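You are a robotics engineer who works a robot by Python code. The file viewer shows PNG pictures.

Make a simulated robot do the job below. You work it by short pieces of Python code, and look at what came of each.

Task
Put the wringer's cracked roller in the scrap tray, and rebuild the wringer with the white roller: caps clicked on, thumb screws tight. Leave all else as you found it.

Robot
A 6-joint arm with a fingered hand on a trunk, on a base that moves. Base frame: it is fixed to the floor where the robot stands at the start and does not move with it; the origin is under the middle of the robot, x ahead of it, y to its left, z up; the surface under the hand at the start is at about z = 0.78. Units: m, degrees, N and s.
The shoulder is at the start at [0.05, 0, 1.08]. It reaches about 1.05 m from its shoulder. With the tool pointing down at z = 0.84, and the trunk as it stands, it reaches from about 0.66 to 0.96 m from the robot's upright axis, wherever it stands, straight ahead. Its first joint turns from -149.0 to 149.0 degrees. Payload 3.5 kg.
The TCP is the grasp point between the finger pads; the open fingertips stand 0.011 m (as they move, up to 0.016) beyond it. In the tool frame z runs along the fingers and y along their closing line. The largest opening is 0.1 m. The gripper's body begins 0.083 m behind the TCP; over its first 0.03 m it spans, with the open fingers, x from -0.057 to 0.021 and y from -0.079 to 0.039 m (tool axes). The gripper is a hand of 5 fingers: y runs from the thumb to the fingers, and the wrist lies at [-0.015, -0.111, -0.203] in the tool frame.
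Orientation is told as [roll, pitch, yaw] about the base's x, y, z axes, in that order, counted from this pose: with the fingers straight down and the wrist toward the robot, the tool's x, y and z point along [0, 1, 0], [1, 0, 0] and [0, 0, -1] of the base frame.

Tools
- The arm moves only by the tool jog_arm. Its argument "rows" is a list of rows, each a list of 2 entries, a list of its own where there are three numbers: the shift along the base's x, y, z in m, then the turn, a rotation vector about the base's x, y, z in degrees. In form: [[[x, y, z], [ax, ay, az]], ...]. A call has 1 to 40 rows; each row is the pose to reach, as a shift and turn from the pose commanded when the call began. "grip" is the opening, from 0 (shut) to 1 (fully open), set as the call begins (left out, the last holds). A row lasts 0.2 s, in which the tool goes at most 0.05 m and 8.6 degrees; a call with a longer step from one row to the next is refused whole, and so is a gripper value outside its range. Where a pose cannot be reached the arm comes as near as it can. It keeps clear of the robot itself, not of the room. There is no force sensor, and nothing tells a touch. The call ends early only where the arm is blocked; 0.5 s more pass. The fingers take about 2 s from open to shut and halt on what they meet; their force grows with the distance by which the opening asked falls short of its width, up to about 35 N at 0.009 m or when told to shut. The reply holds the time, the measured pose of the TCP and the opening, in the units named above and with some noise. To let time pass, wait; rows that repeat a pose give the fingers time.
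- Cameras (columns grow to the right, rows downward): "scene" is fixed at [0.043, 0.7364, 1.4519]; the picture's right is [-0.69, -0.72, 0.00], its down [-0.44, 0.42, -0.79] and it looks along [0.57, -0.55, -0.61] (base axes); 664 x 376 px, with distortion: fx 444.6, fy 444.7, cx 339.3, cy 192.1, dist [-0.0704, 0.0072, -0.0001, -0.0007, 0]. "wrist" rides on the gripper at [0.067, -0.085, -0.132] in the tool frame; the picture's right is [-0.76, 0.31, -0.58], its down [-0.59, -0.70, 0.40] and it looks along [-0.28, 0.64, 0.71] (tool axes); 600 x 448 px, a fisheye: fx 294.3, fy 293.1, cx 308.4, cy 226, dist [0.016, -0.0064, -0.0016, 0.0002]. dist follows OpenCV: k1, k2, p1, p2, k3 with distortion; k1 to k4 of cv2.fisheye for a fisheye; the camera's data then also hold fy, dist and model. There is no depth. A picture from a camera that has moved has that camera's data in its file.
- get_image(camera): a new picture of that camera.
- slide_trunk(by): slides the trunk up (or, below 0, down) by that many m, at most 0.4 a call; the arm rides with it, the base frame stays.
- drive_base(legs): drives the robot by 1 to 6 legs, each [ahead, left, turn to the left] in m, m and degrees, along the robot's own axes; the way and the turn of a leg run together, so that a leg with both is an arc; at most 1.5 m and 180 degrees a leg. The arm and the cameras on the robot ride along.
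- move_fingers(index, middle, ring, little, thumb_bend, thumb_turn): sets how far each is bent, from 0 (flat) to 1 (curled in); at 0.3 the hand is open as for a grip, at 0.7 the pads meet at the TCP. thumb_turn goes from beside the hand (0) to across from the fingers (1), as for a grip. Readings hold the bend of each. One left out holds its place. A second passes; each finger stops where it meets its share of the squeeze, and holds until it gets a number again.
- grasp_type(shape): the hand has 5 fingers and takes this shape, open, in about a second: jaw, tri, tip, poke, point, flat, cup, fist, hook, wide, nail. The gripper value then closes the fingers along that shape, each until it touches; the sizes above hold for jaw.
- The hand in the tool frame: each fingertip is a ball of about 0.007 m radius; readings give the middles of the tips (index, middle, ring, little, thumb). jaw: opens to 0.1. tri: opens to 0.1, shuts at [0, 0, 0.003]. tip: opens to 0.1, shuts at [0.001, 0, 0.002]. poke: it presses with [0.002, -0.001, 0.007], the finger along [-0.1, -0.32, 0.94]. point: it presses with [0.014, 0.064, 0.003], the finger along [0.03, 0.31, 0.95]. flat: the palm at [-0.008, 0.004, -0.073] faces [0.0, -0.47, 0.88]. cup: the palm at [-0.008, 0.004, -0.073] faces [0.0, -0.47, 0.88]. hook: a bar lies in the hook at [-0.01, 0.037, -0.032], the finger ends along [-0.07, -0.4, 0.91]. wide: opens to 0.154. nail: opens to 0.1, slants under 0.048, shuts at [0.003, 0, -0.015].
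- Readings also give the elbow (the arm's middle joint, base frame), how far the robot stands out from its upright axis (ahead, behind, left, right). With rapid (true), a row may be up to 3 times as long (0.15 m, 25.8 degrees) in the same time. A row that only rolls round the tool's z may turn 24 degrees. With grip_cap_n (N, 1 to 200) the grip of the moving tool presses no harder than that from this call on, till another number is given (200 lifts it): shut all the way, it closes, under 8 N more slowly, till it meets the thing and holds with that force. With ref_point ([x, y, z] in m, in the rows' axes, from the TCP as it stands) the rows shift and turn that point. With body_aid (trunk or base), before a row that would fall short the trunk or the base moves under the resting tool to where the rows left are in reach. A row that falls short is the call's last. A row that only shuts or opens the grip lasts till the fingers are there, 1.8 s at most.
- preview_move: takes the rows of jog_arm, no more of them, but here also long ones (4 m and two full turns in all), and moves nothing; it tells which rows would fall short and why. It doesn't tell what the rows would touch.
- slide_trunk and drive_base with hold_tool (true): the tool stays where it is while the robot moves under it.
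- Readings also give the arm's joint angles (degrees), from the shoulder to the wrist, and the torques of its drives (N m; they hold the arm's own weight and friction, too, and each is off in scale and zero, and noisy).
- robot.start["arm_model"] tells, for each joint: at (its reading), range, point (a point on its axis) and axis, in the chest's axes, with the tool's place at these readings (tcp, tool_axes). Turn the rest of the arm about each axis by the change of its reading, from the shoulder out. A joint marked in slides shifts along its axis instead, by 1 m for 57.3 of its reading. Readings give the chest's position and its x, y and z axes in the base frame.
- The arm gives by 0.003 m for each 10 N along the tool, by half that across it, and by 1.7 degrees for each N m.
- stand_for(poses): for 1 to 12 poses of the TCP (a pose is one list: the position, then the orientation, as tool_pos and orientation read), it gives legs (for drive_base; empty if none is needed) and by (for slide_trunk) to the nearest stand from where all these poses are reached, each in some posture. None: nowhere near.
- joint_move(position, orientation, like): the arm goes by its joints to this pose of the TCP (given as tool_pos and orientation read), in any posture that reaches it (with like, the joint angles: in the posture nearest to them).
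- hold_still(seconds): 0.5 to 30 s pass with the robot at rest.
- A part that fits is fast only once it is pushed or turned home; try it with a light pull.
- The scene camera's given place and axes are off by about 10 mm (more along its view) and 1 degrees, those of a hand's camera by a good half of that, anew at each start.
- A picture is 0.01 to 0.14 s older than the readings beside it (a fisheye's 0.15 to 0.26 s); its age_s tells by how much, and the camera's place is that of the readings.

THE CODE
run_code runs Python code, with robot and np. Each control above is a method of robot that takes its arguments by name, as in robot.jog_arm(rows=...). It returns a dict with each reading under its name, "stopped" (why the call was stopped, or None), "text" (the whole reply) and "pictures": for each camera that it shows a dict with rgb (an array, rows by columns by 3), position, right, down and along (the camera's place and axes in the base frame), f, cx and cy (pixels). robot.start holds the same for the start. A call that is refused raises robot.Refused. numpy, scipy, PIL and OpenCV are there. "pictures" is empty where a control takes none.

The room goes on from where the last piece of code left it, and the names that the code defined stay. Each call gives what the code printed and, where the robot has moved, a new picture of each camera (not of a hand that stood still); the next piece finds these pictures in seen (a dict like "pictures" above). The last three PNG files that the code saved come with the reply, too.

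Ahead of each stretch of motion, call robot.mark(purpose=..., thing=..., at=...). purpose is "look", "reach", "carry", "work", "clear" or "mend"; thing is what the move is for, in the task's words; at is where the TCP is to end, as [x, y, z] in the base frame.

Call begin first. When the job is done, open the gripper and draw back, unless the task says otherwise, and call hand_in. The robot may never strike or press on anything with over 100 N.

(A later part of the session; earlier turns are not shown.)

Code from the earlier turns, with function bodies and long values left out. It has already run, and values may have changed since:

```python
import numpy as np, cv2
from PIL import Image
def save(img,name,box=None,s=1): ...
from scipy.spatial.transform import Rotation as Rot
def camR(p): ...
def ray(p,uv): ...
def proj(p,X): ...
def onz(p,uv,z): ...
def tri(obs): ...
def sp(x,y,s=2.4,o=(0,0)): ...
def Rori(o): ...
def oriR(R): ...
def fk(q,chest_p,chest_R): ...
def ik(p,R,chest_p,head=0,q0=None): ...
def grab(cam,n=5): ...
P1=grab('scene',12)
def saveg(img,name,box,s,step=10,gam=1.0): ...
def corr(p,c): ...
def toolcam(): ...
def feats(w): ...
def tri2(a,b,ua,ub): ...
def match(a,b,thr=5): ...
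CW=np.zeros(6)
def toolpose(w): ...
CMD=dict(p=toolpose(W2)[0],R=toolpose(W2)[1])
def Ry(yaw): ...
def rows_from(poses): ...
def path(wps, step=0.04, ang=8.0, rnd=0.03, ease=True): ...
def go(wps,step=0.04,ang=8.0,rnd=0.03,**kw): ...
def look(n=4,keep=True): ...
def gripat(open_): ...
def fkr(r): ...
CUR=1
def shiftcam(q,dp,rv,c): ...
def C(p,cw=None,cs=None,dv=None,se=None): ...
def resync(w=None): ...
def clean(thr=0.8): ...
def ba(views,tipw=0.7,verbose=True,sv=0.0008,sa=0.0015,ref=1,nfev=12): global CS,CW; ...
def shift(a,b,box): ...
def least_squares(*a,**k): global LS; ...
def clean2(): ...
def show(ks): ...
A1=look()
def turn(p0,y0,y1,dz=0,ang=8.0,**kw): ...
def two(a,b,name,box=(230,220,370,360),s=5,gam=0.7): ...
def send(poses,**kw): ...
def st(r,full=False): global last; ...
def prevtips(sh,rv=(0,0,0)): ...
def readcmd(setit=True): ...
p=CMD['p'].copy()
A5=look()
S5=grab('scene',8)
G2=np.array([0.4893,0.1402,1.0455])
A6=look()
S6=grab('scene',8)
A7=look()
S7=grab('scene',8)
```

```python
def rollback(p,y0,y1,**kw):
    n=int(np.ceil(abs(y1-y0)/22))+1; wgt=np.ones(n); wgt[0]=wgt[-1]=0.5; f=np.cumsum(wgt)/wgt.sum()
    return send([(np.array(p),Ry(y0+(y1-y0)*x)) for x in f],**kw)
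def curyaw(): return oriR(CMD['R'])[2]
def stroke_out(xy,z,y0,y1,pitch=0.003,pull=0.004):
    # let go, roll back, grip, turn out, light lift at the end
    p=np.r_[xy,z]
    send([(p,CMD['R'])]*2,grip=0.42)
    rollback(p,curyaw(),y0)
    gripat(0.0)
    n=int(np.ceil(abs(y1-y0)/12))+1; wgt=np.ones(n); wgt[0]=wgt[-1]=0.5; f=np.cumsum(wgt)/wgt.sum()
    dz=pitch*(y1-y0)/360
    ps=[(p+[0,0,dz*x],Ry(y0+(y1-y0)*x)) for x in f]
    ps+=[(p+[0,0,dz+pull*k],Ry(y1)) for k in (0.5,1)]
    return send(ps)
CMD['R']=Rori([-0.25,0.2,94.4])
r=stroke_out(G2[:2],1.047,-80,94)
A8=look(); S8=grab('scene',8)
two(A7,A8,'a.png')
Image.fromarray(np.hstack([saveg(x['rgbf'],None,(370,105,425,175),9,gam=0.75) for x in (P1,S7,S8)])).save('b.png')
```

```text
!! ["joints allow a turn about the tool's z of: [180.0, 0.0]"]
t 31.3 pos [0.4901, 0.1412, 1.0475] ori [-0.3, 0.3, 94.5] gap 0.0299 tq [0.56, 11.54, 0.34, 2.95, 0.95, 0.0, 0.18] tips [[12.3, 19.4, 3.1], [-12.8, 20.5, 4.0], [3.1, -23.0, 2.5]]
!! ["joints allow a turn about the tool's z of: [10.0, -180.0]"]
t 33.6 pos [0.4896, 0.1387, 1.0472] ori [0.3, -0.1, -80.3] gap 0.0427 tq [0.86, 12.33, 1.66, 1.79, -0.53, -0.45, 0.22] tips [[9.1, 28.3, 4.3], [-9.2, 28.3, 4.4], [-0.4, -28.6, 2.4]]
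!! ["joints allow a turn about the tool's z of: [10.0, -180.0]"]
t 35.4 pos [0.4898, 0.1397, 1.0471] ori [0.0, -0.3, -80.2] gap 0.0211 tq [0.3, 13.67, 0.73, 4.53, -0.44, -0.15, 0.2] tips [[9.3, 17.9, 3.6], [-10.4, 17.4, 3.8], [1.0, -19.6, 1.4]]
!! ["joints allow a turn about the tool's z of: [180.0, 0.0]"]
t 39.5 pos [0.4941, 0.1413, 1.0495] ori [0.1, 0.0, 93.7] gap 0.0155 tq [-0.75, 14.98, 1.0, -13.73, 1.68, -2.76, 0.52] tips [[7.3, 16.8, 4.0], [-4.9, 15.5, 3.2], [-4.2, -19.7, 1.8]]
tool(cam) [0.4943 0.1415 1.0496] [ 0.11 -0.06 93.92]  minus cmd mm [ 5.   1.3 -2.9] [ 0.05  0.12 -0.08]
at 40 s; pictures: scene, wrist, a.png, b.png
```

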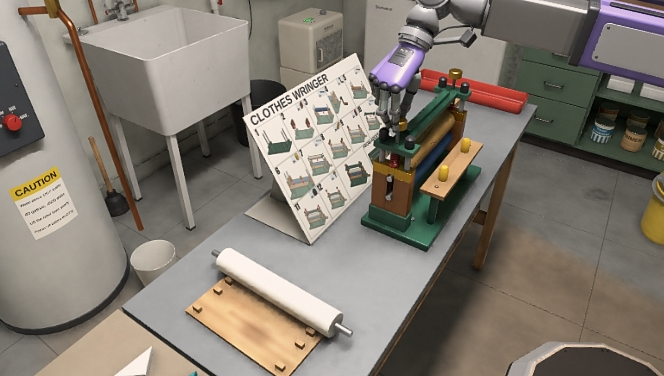

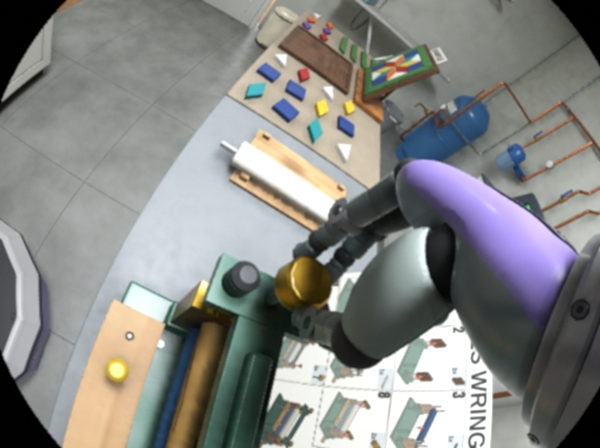

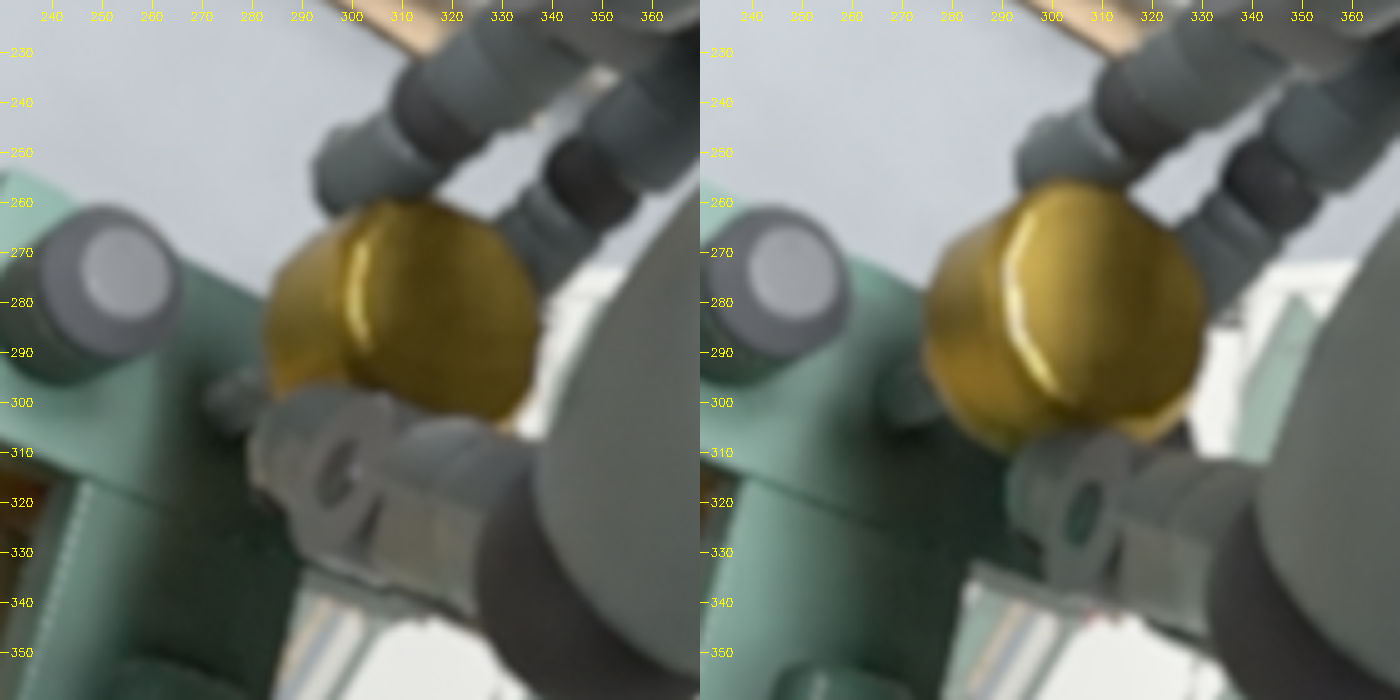

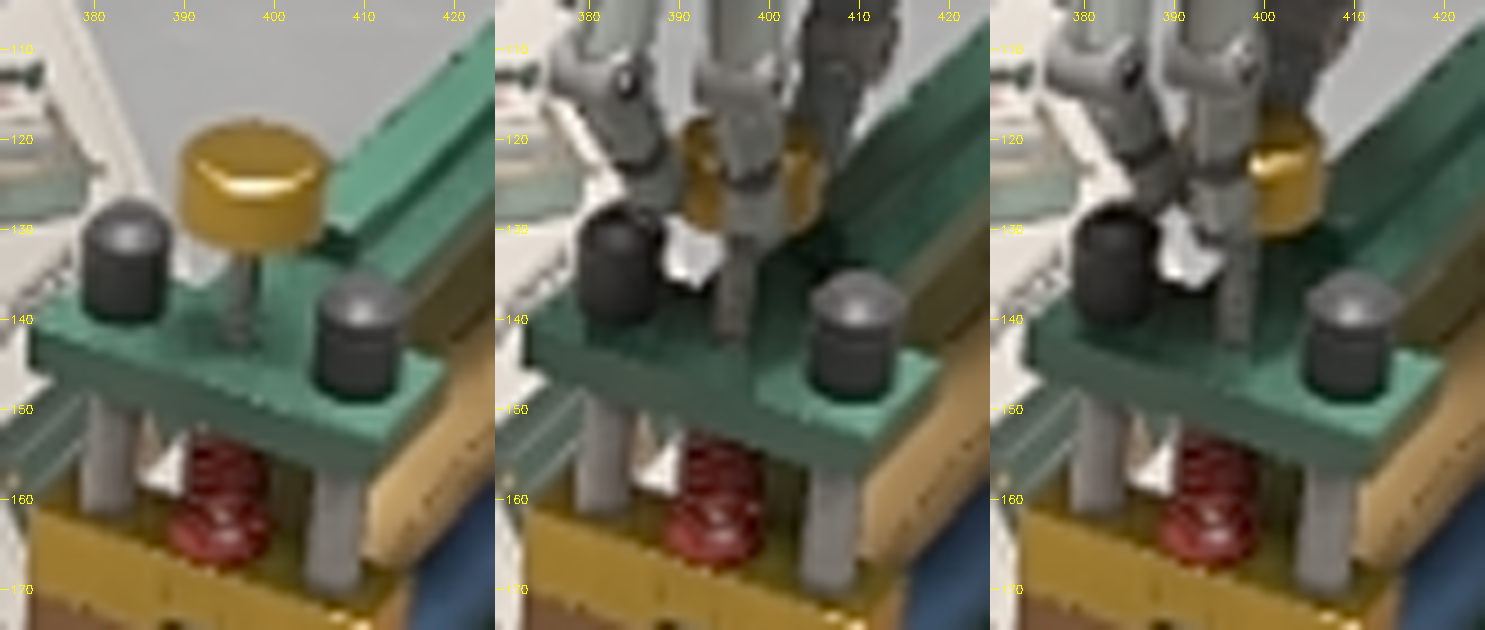

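```python
p=np.r_[G2[:2],1.0485]
send([(p,CMD['R'])]*4,grip=0.45)
A9=look(); S9=grab('scene',8)
two(A8,A9,'a.png')
Image.fromarray(np.hstack([saveg(x['rgbf'],None,(370,105,425,175),9,gam=0.75) for x in (P1,S8,S9)])).save('b.png')
```

```text
!! ["joints allow a turn about the tool's z of: [180.0, 0.0]"]
t 40.8 pos [0.4895, 0.1408, 1.0481] ori [0.2, 0.1, 93.7] gap 0.0495 tq [0.51, 12.02, 1.33, 1.94, 0.97, 0.0, 0.19] tips [[8.5, 32.6, 4.1], [-7.4, 29.4, 3.2], [0.5, -31.4, 3.1]]
tool(cam) [0.4897 0.141  1.0497] [ 0.25  0.13 93.9 ]  minus cmd mm [0.4 0.8 1.2] [-0.14  0.24 -0.1 ]
at 41 s; pictures: scene, wrist, a.png, b.png
```

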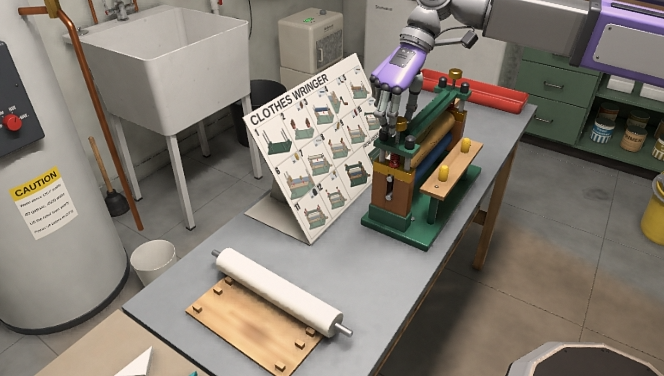

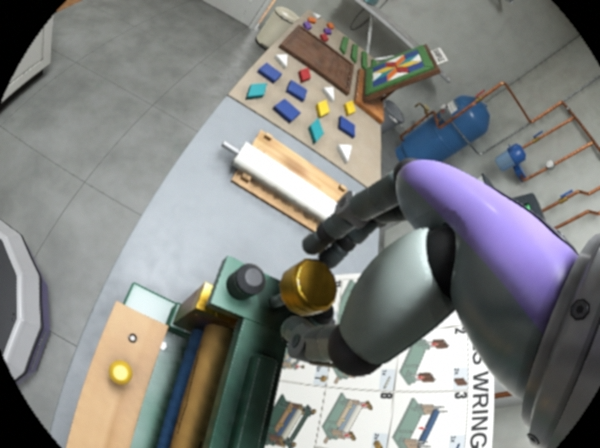

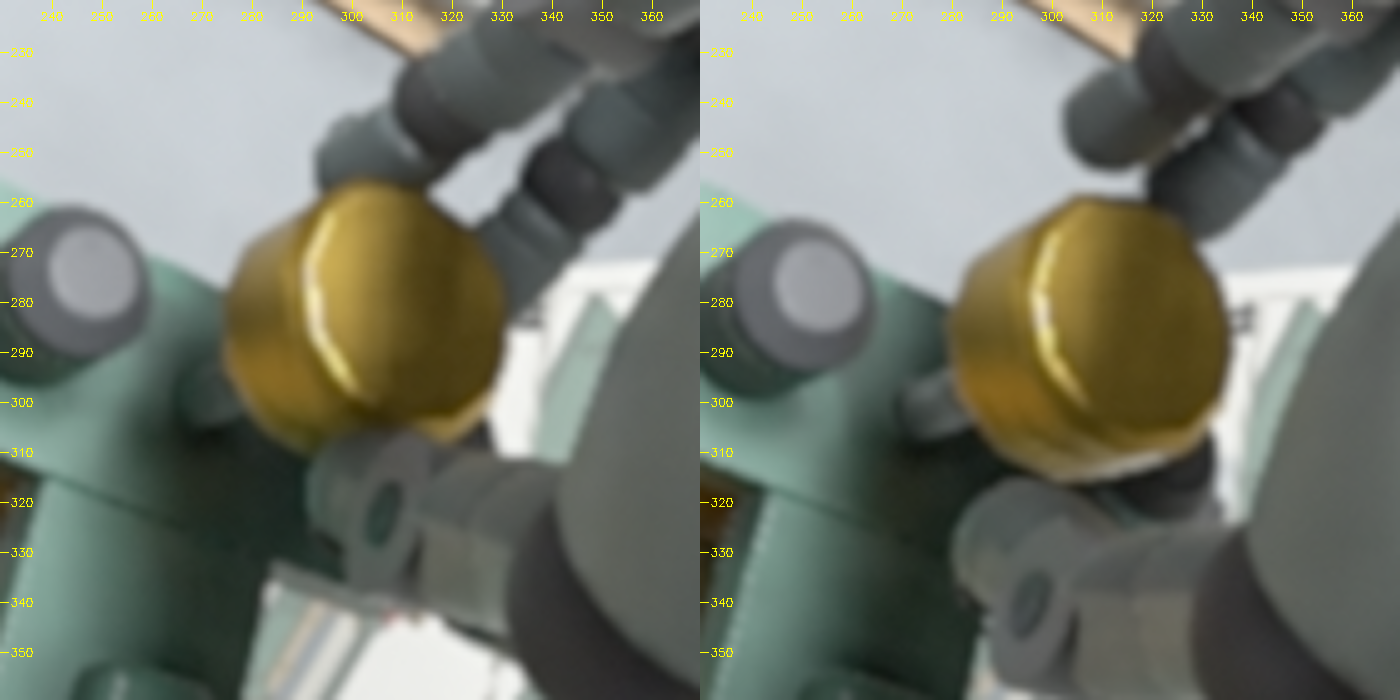

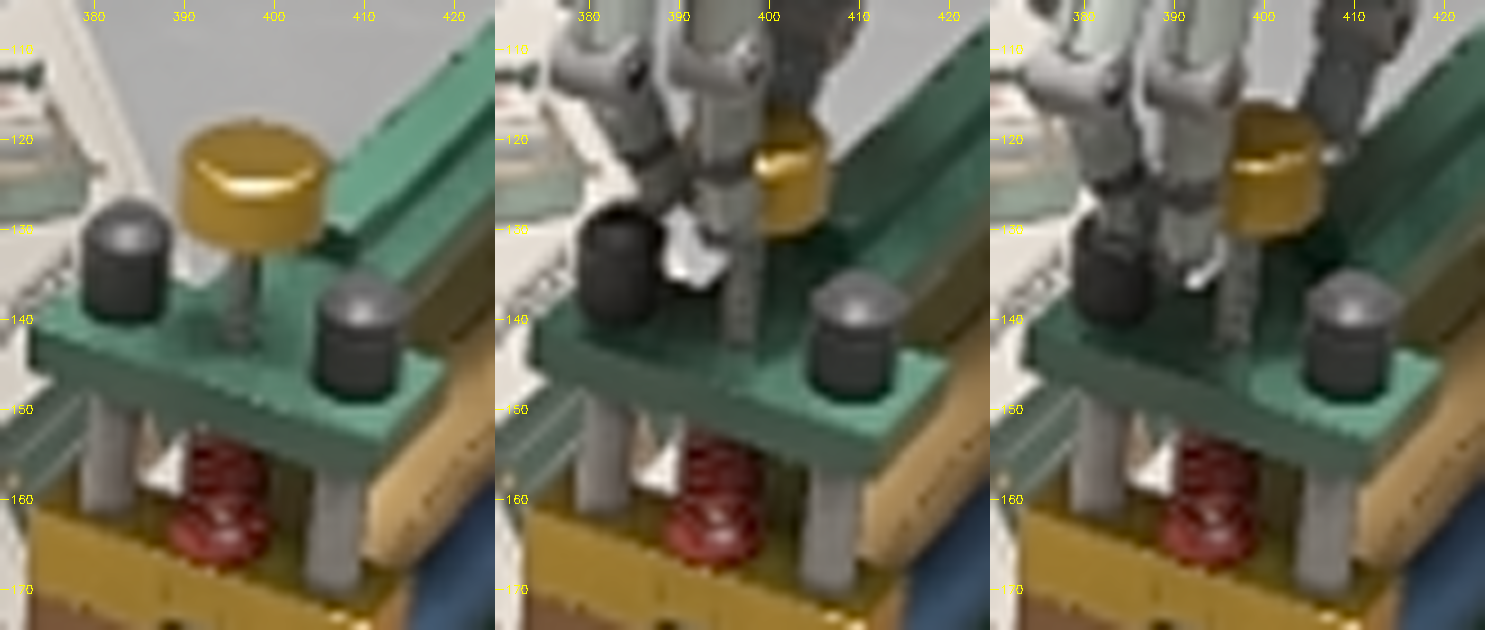

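```python
def camat(p,R):
    q=toolcam(); q=corr(q,CW); q['position']=np.array(p)+R@q['position']; q['right'],q['down'],q['along']=(R@camR(q)).T; return q
a=onz(camat([0.4885,0.1399,1.045],Rori([0.25,-0.2,-80.35])),(318,280.5),1.051)
b=onz(camat([0.4893,0.1402,1.0485],Rori([0.2,0.1,93.8])),(315.5,283.5),1.054); print(a,b,(a+b)/2)
_look=look
def look(n=4,keep=True):
    w=_look(n,keep); w['cp'],w['cR']=CMD['p'].copy(),CMD['R'].copy(); w['stand']=CUR; return w
def stroke_out(xy,z,y0,y1,pitch=0.003,pull=0.004,cap=15,opened=False):
    p=np.r_[xy,z]
    if not opened: send([(p,CMD['R'])]*3,grip=0.42)
    rollback(p,curyaw(),y0)
    send([(CMD['p'],CMD['R'])],grip=0.0,grip_cap_n=cap)
    n=int(np.ceil(abs(y1-y0)/12))+1; wgt=np.ones(n); wgt[0]=wgt[-1]=0.5; f=np.cumsum(wgt)/wgt.sum()
    dz=pitch*(y1-y0)/360
    ps=[(p+[0,0,dz*x],Ry(y0+(y1-y0)*x)) for x in f]
    if pull: ps+=[(p+[0,0,dz+pull*k],Ry(y1)) for k in (0.5,1)]
    return send(ps)
AXL=((a+b)/2)[:2]
if np.linalg.norm(AXL-G2[:2])<0.002:
    r=stroke_out(AXL,1.0485,-80,94,opened=True)
    A10=look(); S10=grab('scene',8)
    two(A9,A10,'a.png')
    Image.fromarray(np.hstack([saveg(x['rgbf'],None,(370,105,425,175),9,gam=0.75) for x in (P1,S9,S10)])).save('b.png')
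```

```text
[0.4887 0.1401 1.051 ] [0.4887 0.1377 1.054 ] [0.4887 0.1389 1.0525]
!! ["joints allow a turn about the tool's z of: [10.0, -180.0]"]
t 43.2 pos [0.4889, 0.1382, 1.0487] ori [0.6, 0.0, -80.4] gap 0.0459 tq [0.57, 12.63, 1.21, 1.9, -0.5, -0.61, 0.13] tips [[8.9, 29.7, 4.2], [-9.1, 29.9, 4.1], [-0.2, -31.1, 2.5]]
!! ["joints allow a turn about the tool's z of: [10.0, -180.0]"]
t 44.9 pos [0.4893, 0.1385, 1.0485] ori [0.3, -0.1, -80.2] gap 0.0232 tq [-0.64, 12.61, 0.55, 2.93, -0.05, -0.43, 0.14] tips [[9.7, 17.3, 3.5], [-9.1, 16.9, 3.9], [0.1, -21.5, 2.9]]
!! ["joints allow a turn about the tool's z of: [180.0, 0.0]"]
t 49.0 pos [0.4894, 0.1407, 1.051] ori [0.0, 0.2, 93.6] gap 0.0212 tq [1.3, 15.38, 1.32, 3.73, 1.22, 0.13, 0.15] tips [[9.7, 17.3, 3.5], [-9.2, 17.0, 4.9], [0.1, -21.5, 2.9]]
tool(cam) [0.4891 0.1412 1.0504] [ 0.12  0.13 93.61]  minus cmd mm [ 0.4  2.3 -3.6] [-0.13  0.11 -0.39]
at 49 s; pictures: scene, wrist, a.png, b.png
```

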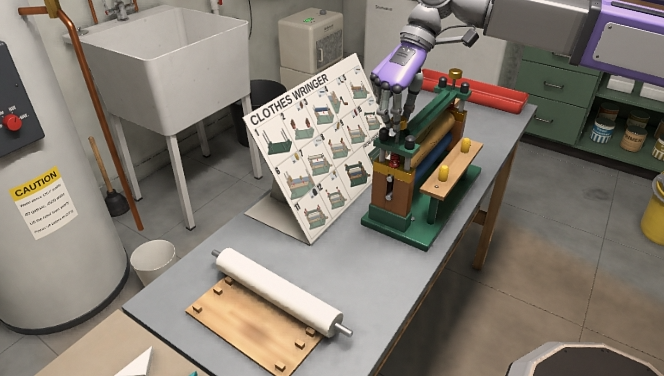

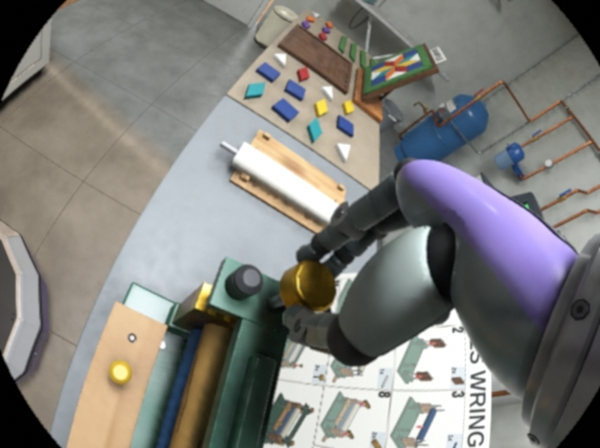

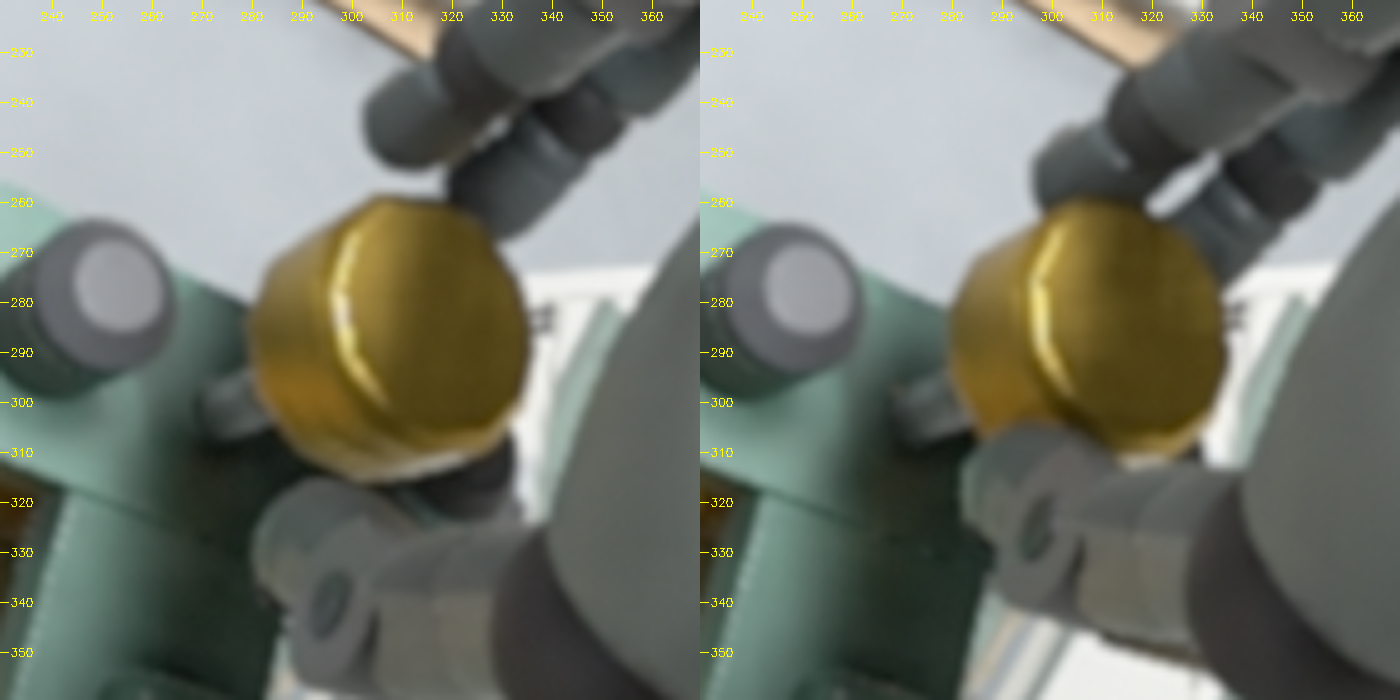

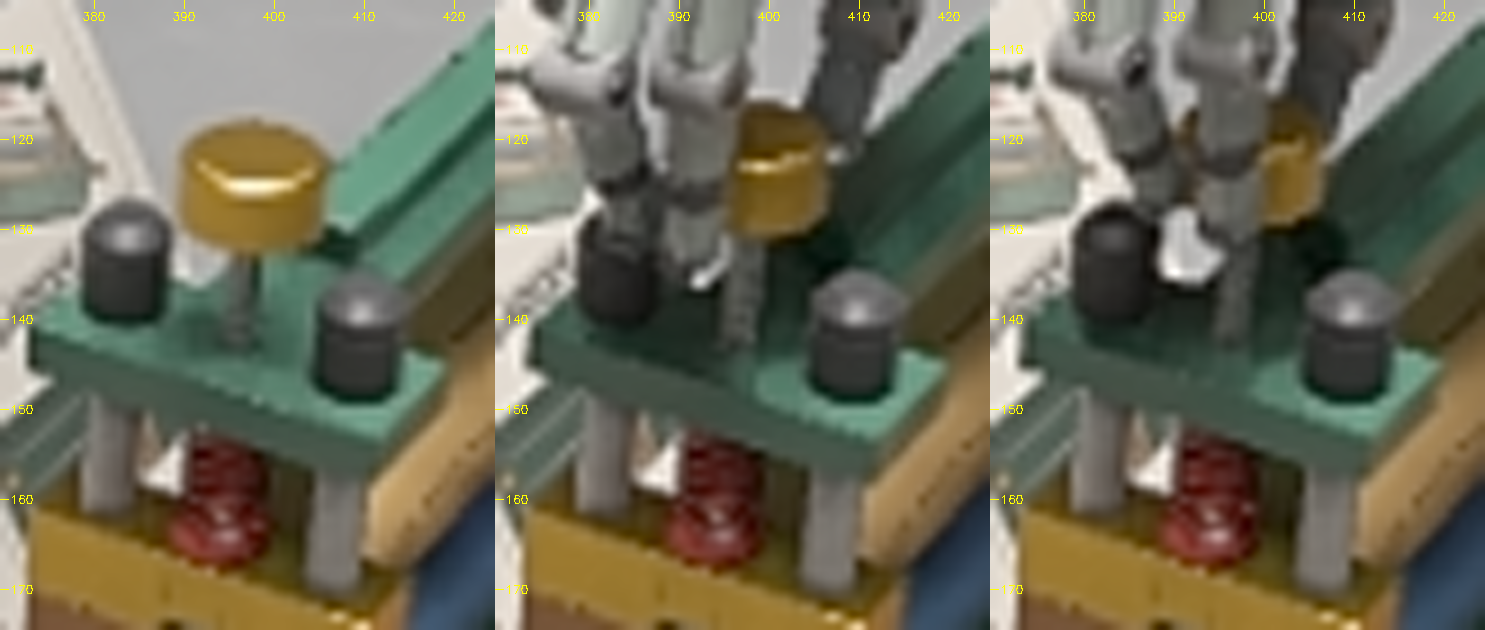

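```python
AXL=np.array([0.4889,0.1394])
CMD['R']=Rori([0.05,0.15,93.7])
r=stroke_out(AXL,1.050,-80,94)
A11=look(); S11=grab('scene',8)
two(A10,A11,'a.png')
Image.fromarray(np.hstack([saveg(x['rgbf'],None,(370,105,425,175),9,gam=0.75) for x in (P1,S10,S11)])).save('b.png')
```

```text
!! ["joints allow a turn about the tool's z of: [180.0, 0.0]"]
t 50.1 pos [0.4911, 0.1381, 1.0496] ori [0.0, 0.2, 93.6] gap 0.0408 tq [0.75, 11.73, 1.13, 1.95, 0.87, -0.08, 0.17] tips [[8.1, 28.0, 3.8], [-9.4, 29.0, 4.1], [0.2, -29.8, 2.7]]
!! ["joints allow a turn about the tool's z of: [10.0, -180.0]"]
t 52.5 pos [0.49, 0.139, 1.0495] ori [0.4, 0.2, -80.2] gap 0.042 tq [0.53, 12.72, 1.17, 1.68, -0.47, -0.54, 0.13] tips [[8.9, 28.6, 3.8], [-9.2, 27.4, 3.7], [0.0, -28.6, 3.9]]
!! ["joints allow a turn about the tool's z of: [10.0, -180.0]"]
t 54.0 pos [0.4902, 0.1394, 1.0492] ori [0.2, 0.0, -79.9] gap 0.0261 tq [-0.62, 13.38, 1.16, 2.09, -0.26, -0.55, 0.08] tips [[8.5, 18.5, 2.9], [-8.8, 18.8, 4.5], [-0.2, -20.5, 3.1]]
!! ["joints allow a turn about the tool's z of: [180.0, 0.0]"]
t 58.2 pos [0.4881, 0.138, 1.0521] ori [0.4, -0.1, 93.9] gap 0.0238 tq [-0.09, 14.5, 1.05, 3.3, 1.58, 0.13, 0.18] tips [[9.5, 18.0, 3.2], [-8.7, 17.8, 3.5], [-0.5, -20.9, 2.3]]
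tool(cam) [0.4884 0.1393 1.0529] [ 0.28 -0.06 93.89]  minus cmd mm [-0.5 -0.1 -2.6] [ 0.04  0.28 -0.11]
at 58 s; pictures: scene, wrist, a.png, b.png
```

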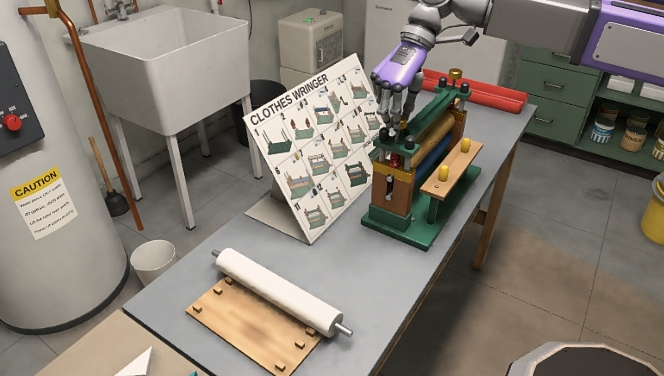

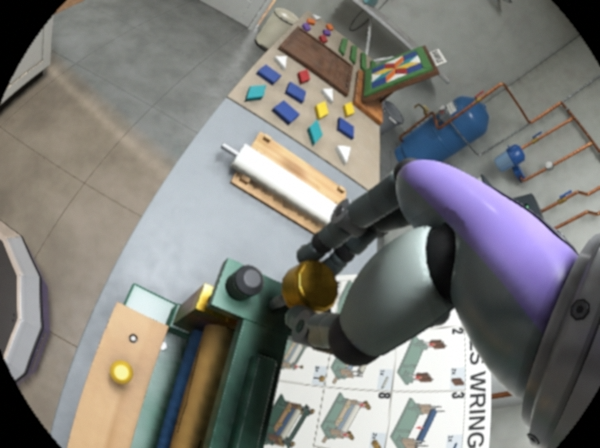

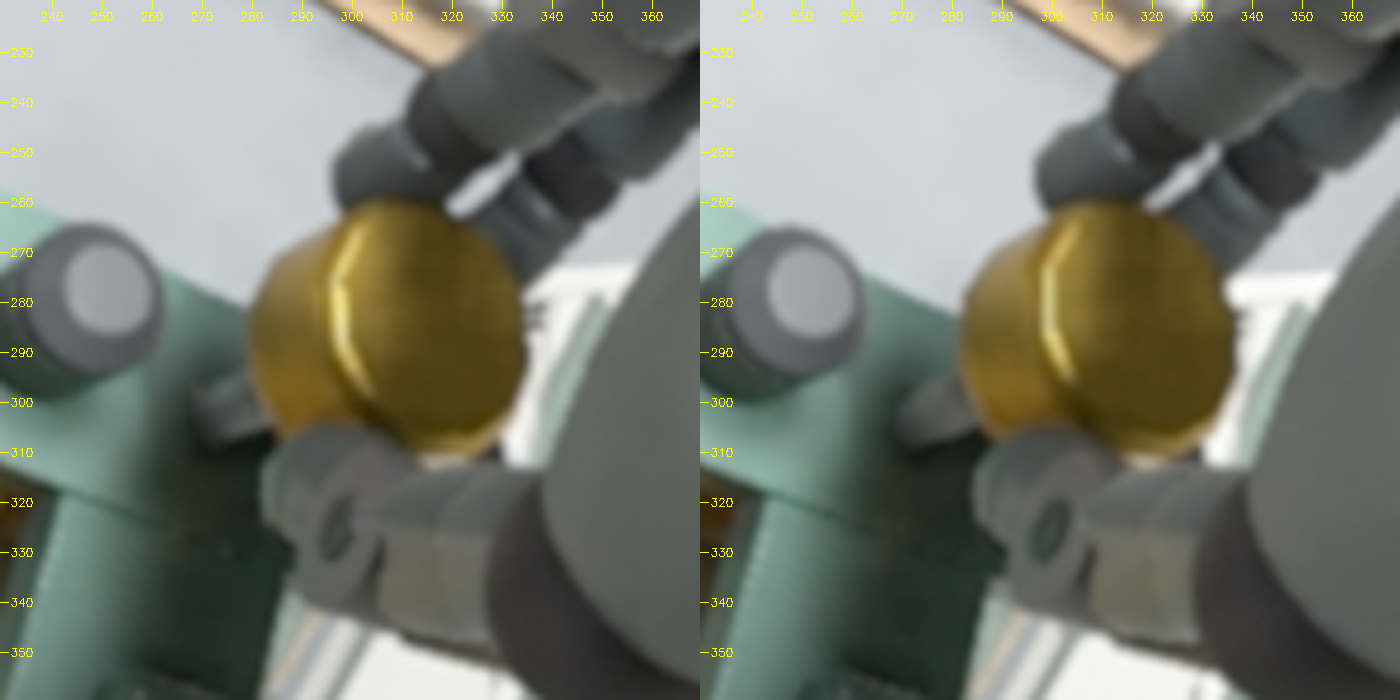

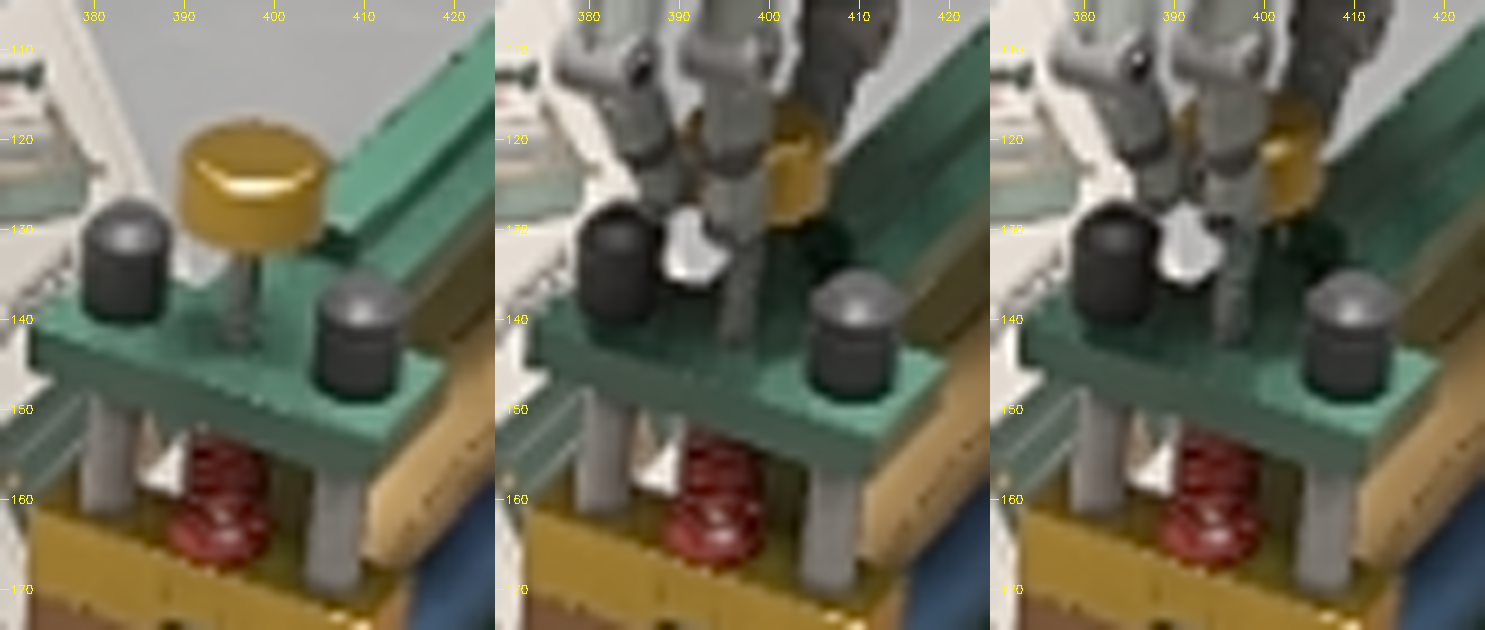

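```python
def st(r,full=False):
    global last
    last=r
    if VERB: print('t',r['clock'],'pos',r['tool_pos'],'ori',r['orientation'],'gap',r['finger_gap'],'tq',r['joint torques'],'tips',np.round(np.array(r['fingertips'])[[0,1,4]]*1000,1).tolist())
    if full: print(r['text'])
VERB=True
KNOWN=('clock','tool_pos','orientation','finger_gap','shape','bend','fingertips','joint angles','joint torques','elbow','trunk travel left (down, up)','robot x, y, heading','stands out','chest position','chest axes',"joints allow a turn about the tool's z of")
class Short(Exception): pass
def send(poses,**kw):
    out=None
    while poses:
        part,poses=poses[:40],poses[40:]
        out=robot.jog_arm(rows=rows_from(part),**kw); kw.pop('grip',None)
        CMD['p'],CMD['R']=np.array(part[-1][0],float),part[-1][1].copy()
        extra=[l for l in out['text'].split('\n') if l.split(':')[0] not in KNOWN]
        if extra: print('!!',extra)
        if out['stopped'] or any('out of reach' in l for l in extra):
            st(out); raise Short(str(out['stopped'])+str(extra))
    st(out); return out
r=stroke_out(AXL,1.0515,-80,94,pull=0.005)
A12=look(); S12=grab('scene',8)
two(A11,A12,'a.png')
Image.fromarray(np.hstack([saveg(x['rgbf'],None,(370,105,425,175),9,gam=0.75) for x in (P1,S11,S12)])).save('b.png')
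```

```text
t 59.3 pos [0.4879, 0.1401, 1.0514] ori [0.4, -0.1, 93.9] gap 0.0416 tq [-0.13, 11.48, 1.0, 2.99, 0.84, 0.1, 0.15] tips [[9.2, 26.9, 3.9], [-9.1, 28.7, 3.4], [-1.3, -29.7, 1.9]]
t 61.6 pos [0.4884, 0.1402, 1.0516] ori [0.7, -0.2, -79.9] gap 0.043 tq [1.04, 12.4, 1.2, 2.1, -0.54, -0.42, 0.14] tips [[9.1, 27.9, 3.6], [-9.1, 28.7, 3.4], [-0.5, -28.9, 3.6]]
t 63.4 pos [0.4894, 0.1401, 1.0497] ori [0.4, -0.4, -79.6] gap 0.0249 tq [0.54, 12.94, 1.2, 1.93, -0.54, -0.54, 0.27] tips [[8.6, 20.2, 3.9], [-9.1, 18.5, 3.5], [-1.1, -19.5, 2.5]]
t 67.2 pos [0.4897, 0.1387, 1.0541] ori [0.4, 0.0, 94.1] gap 0.0247 tq [-0.01, 15.08, 1.75, 2.34, 1.51, -0.07, 0.34] tips [[8.6, 20.2, 3.9], [-9.4, 19.1, 3.3], [-1.5, -20.7, 2.0]]
tool(cam) [0.4891 0.1386 1.0532] [ 0.27  0.02 94.22]  minus cmd mm [ 0.2 -0.8 -4.8] [-0.04  0.27  0.22]
at 67 s; pictures: scene, wrist, a.png, b.png
```

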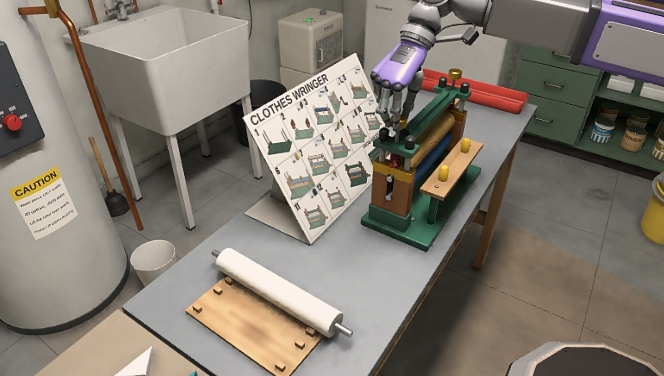

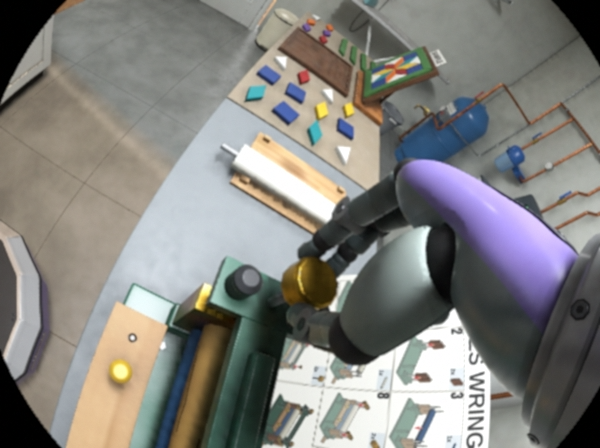

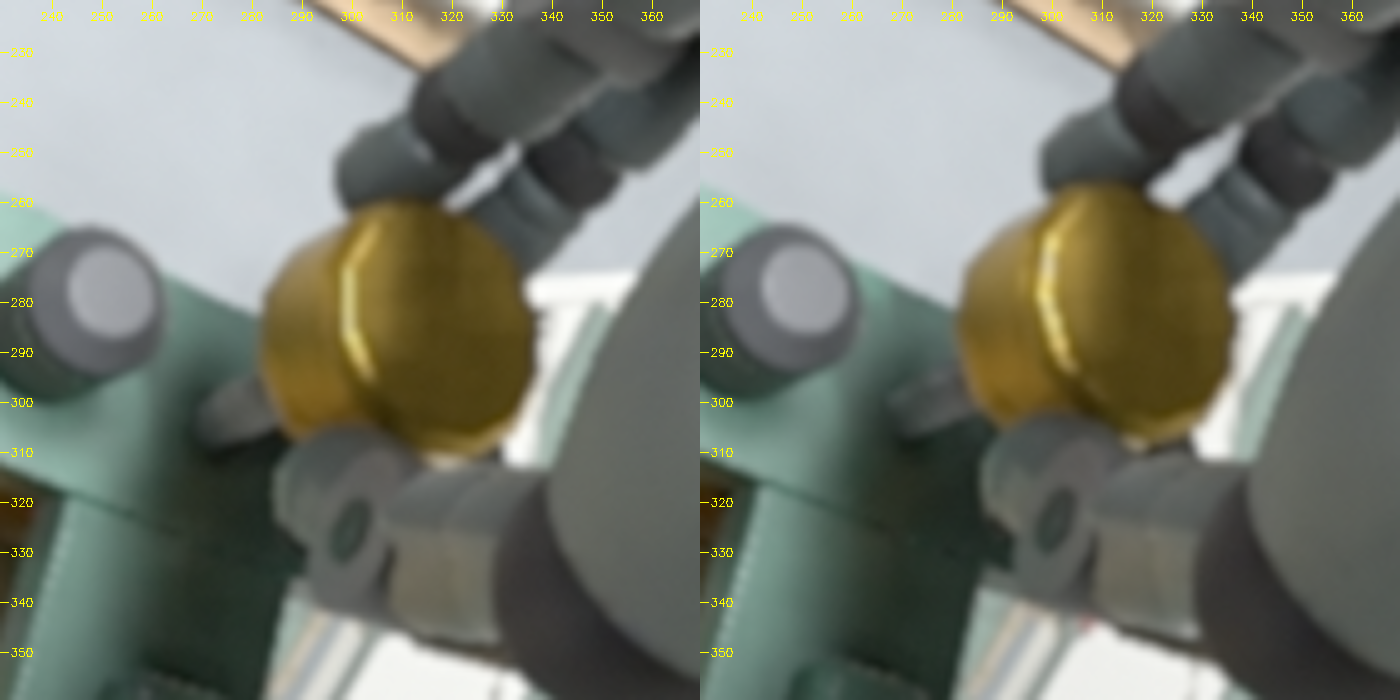

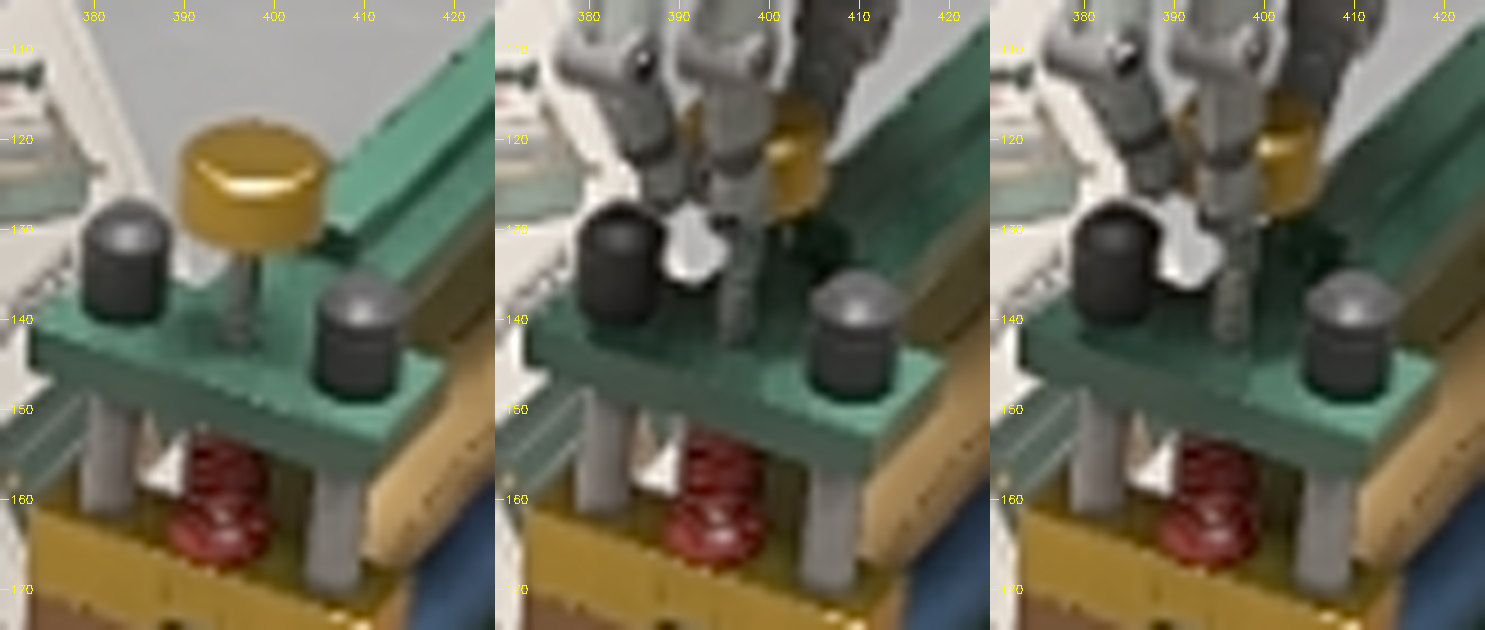

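```python
def stroke_out(xy,z,y0,y1,pitch=0.003,pull=0.005,cap=15,opened=False,ang=12):
    p=np.r_[xy,z]
    if not opened: send([(p,CMD['R'])]*3,grip=0.42)
    if abs(curyaw()-y0)>1: rollback(p,curyaw(),y0)
    send([(CMD['p'],CMD['R'])],grip=0.0,grip_cap_n=cap)
    n=int(np.ceil(abs(y1-y0)/ang))+1; wgt=np.ones(n); wgt[0]=wgt[-1]=0.5; f=np.cumsum(wgt)/wgt.sum()
    dz=pitch*(y1-y0)/360
    return send([(p+[0,0,dz*x+pull*min(1,x*2)],Ry(y0+(y1-y0)*x)) for x in f])
CMD['R']=Rori([0.3,0,94.1])
r=stroke_out(AXL,1.0527,-80,94,pull=0.005)
A13=look(); S13=grab('scene',8)
two(A12,A13,'a.png')
Image.fromarray(np.hstack([saveg(x['rgbf'],None,(370,105,425,175),9,gam=0.75) for x in (P1,S12,S13)])).save('b.png')
```

```text
t 68.3 pos [0.4903, 0.139, 1.0528] ori [0.2, 0.1, 94.1] gap 0.0383 tq [-0.05, 12.29, 0.74, 1.37, 0.89, 0.0, 0.16] tips [[9.5, 27.2, 3.8], [-9.6, 28.3, 4.2], [-1.5, -28.1, 3.3]]
t 70.6 pos [0.4889, 0.1397, 1.053] ori [0.0, -0.4, -80.1] gap 0.0416 tq [0.54, 12.24, 0.98, 1.24, -0.43, -0.53, 0.18] tips [[9.5, 27.2, 3.8], [-9.6, 28.3, 4.2], [0.0, -28.6, 3.1]]
t 72.2 pos [0.4893, 0.1394, 1.0526] ori [-0.1, -0.5, -79.9] gap 0.0223 tq [-0.26, 13.07, 0.95, 1.82, 0.0, -0.35, 0.09] tips [[9.8, 17.0, 3.7], [-9.4, 18.3, 4.1], [0.1, -20.7, 3.3]]
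t 75.8 pos [0.4891, 0.14, 1.0554] ori [-0.1, -0.1, 94.0] gap 0.02 tq [2.36, 15.99, 1.04, 4.23, 0.84, 0.21, 0.15] tips [[9.8, 17.0, 3.7], [-9.4, 18.3, 4.1], [0.1, -20.7, 3.3]]
tool(cam) [0.4881 0.1413 1.0544] [-0.21 -0.18 94.1 ]  minus cmd mm [-0.8  1.9 -4.7] [ 0.19 -0.2   0.1 ]
at 76 s; pictures: scene, wrist, a.png, b.png
```

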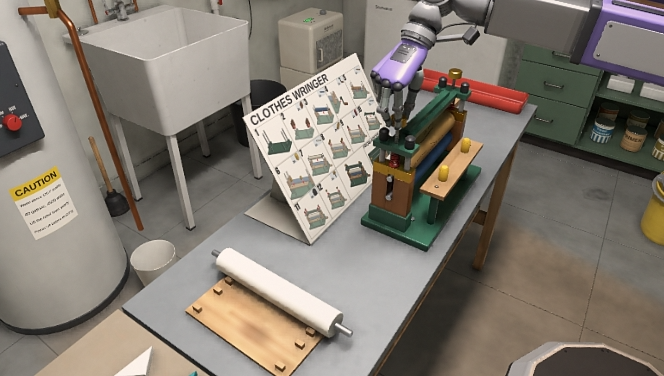

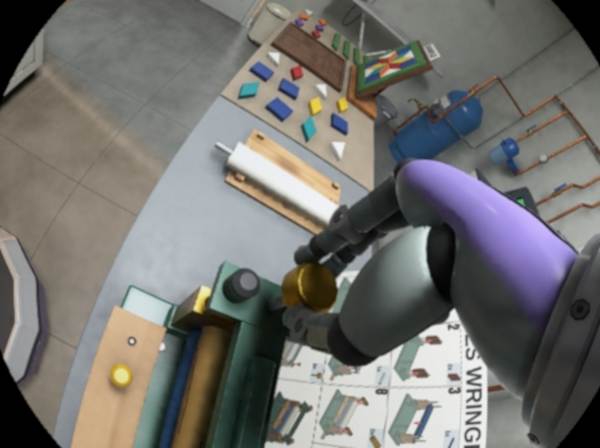

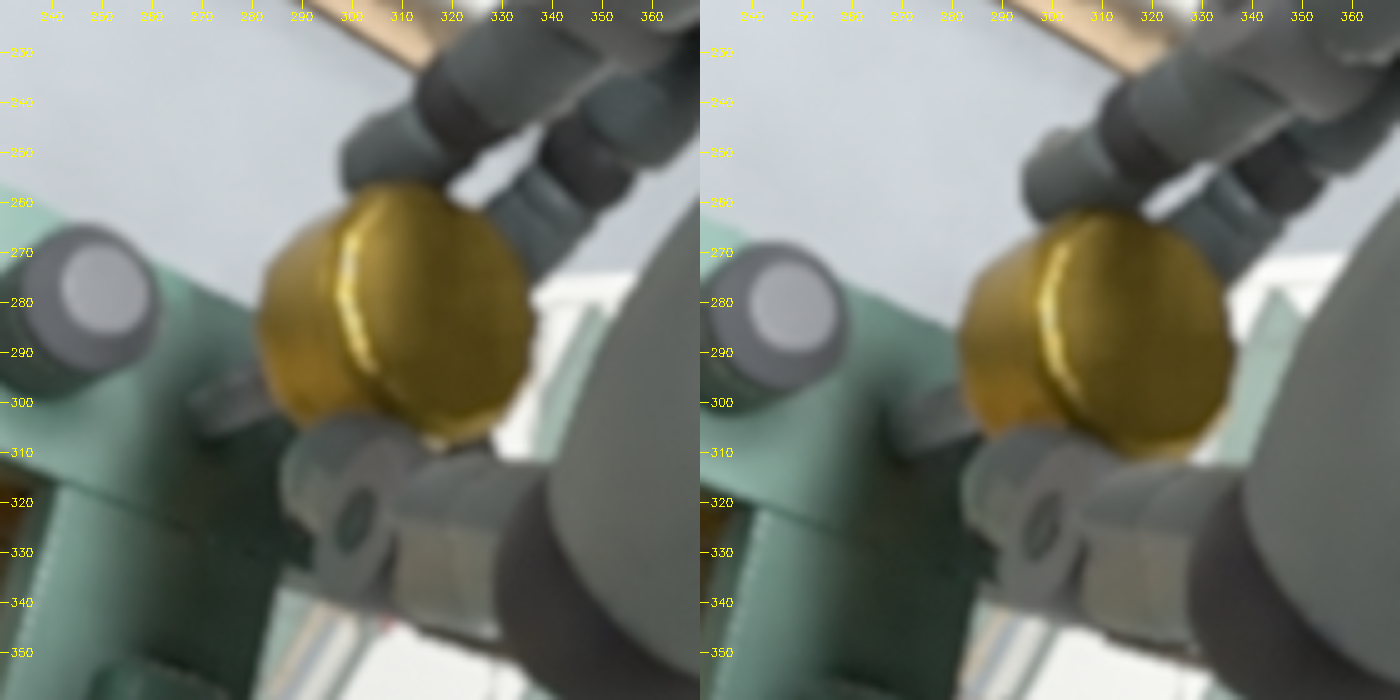

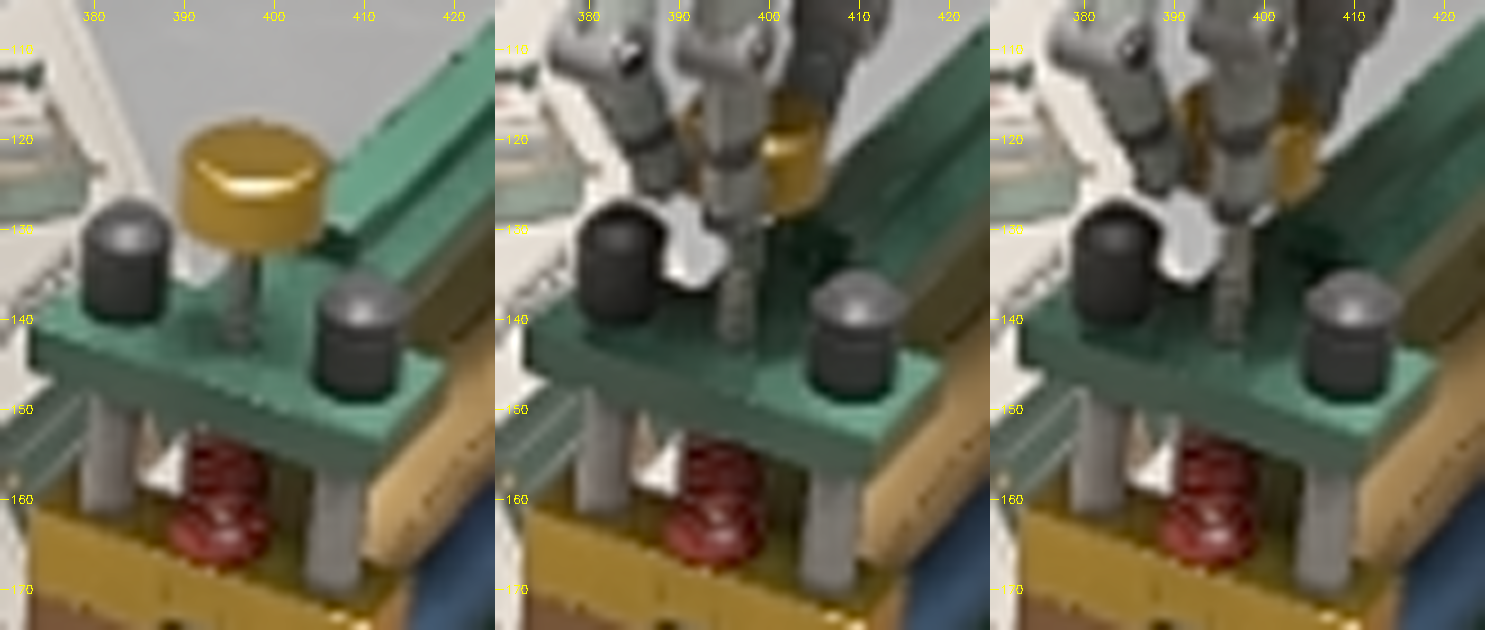

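```python
CMD['R']=Rori([-0.1,-0.1,94.0])
r=stroke_out(AXL,1.0542,-82,96,pull=0.005,ang=16)
A14=look(); S14=grab('scene',8)
two(A13,A14,'a.png')
Image.fromarray(np.hstack([saveg(x['rgbf'],None,(370,100,425,175),9,gam=0.75) for x in (P1,S13,S14)])).save('b.png')
```

```text
t 76.9 pos [0.4896, 0.1407, 1.0521] ori [-0.1, 0.0, 94.0] gap 0.0394 tq [0.33, 12.38, 1.1, 2.75, 0.91, -0.05, 0.18] tips [[9.7, 27.9, 4.5], [-9.3, 27.7, 4.3], [0.4, -30.1, 2.8]]
t 79.3 pos [0.4893, 0.1403, 1.0546] ori [0.3, -0.2, -82.0] gap 0.0423 tq [0.59, 12.42, 0.55, 1.73, -0.44, -0.65, 0.07] tips [[9.7, 27.9, 4.5], [-9.3, 29.3, 3.5], [-0.1, -28.9, 3.1]]
t 81.0 pos [0.4888, 0.1396, 1.0527] ori [0.1, -0.2, -82.0] gap 0.0223 tq [-0.8, 13.63, 0.89, 2.22, -0.19, -0.44, 0.22] tips [[9.7, 18.8, 4.1], [-7.7, 17.9, 3.7], [-0.4, -21.6, 3.1]]
t 84.1 pos [0.4881, 0.1403, 1.0576] ori [0.0, -0.3, 95.8] gap 0.0195 tq [1.63, 16.0, 0.99, 2.82, 1.35, -0.11, 0.17] tips [[9.6, 16.4, 4.7], [-9.3, 18.0, 3.8], [-0.4, -21.6, 3.1]]
tool(cam) [0.489  0.1406 1.0565] [-0.13 -0.4  95.96]  minus cmd mm [ 0.1  1.2 -4.2] [ 0.42 -0.09 -0.04]
at 84 s; pictures: scene, wrist, a.png, b.png
```

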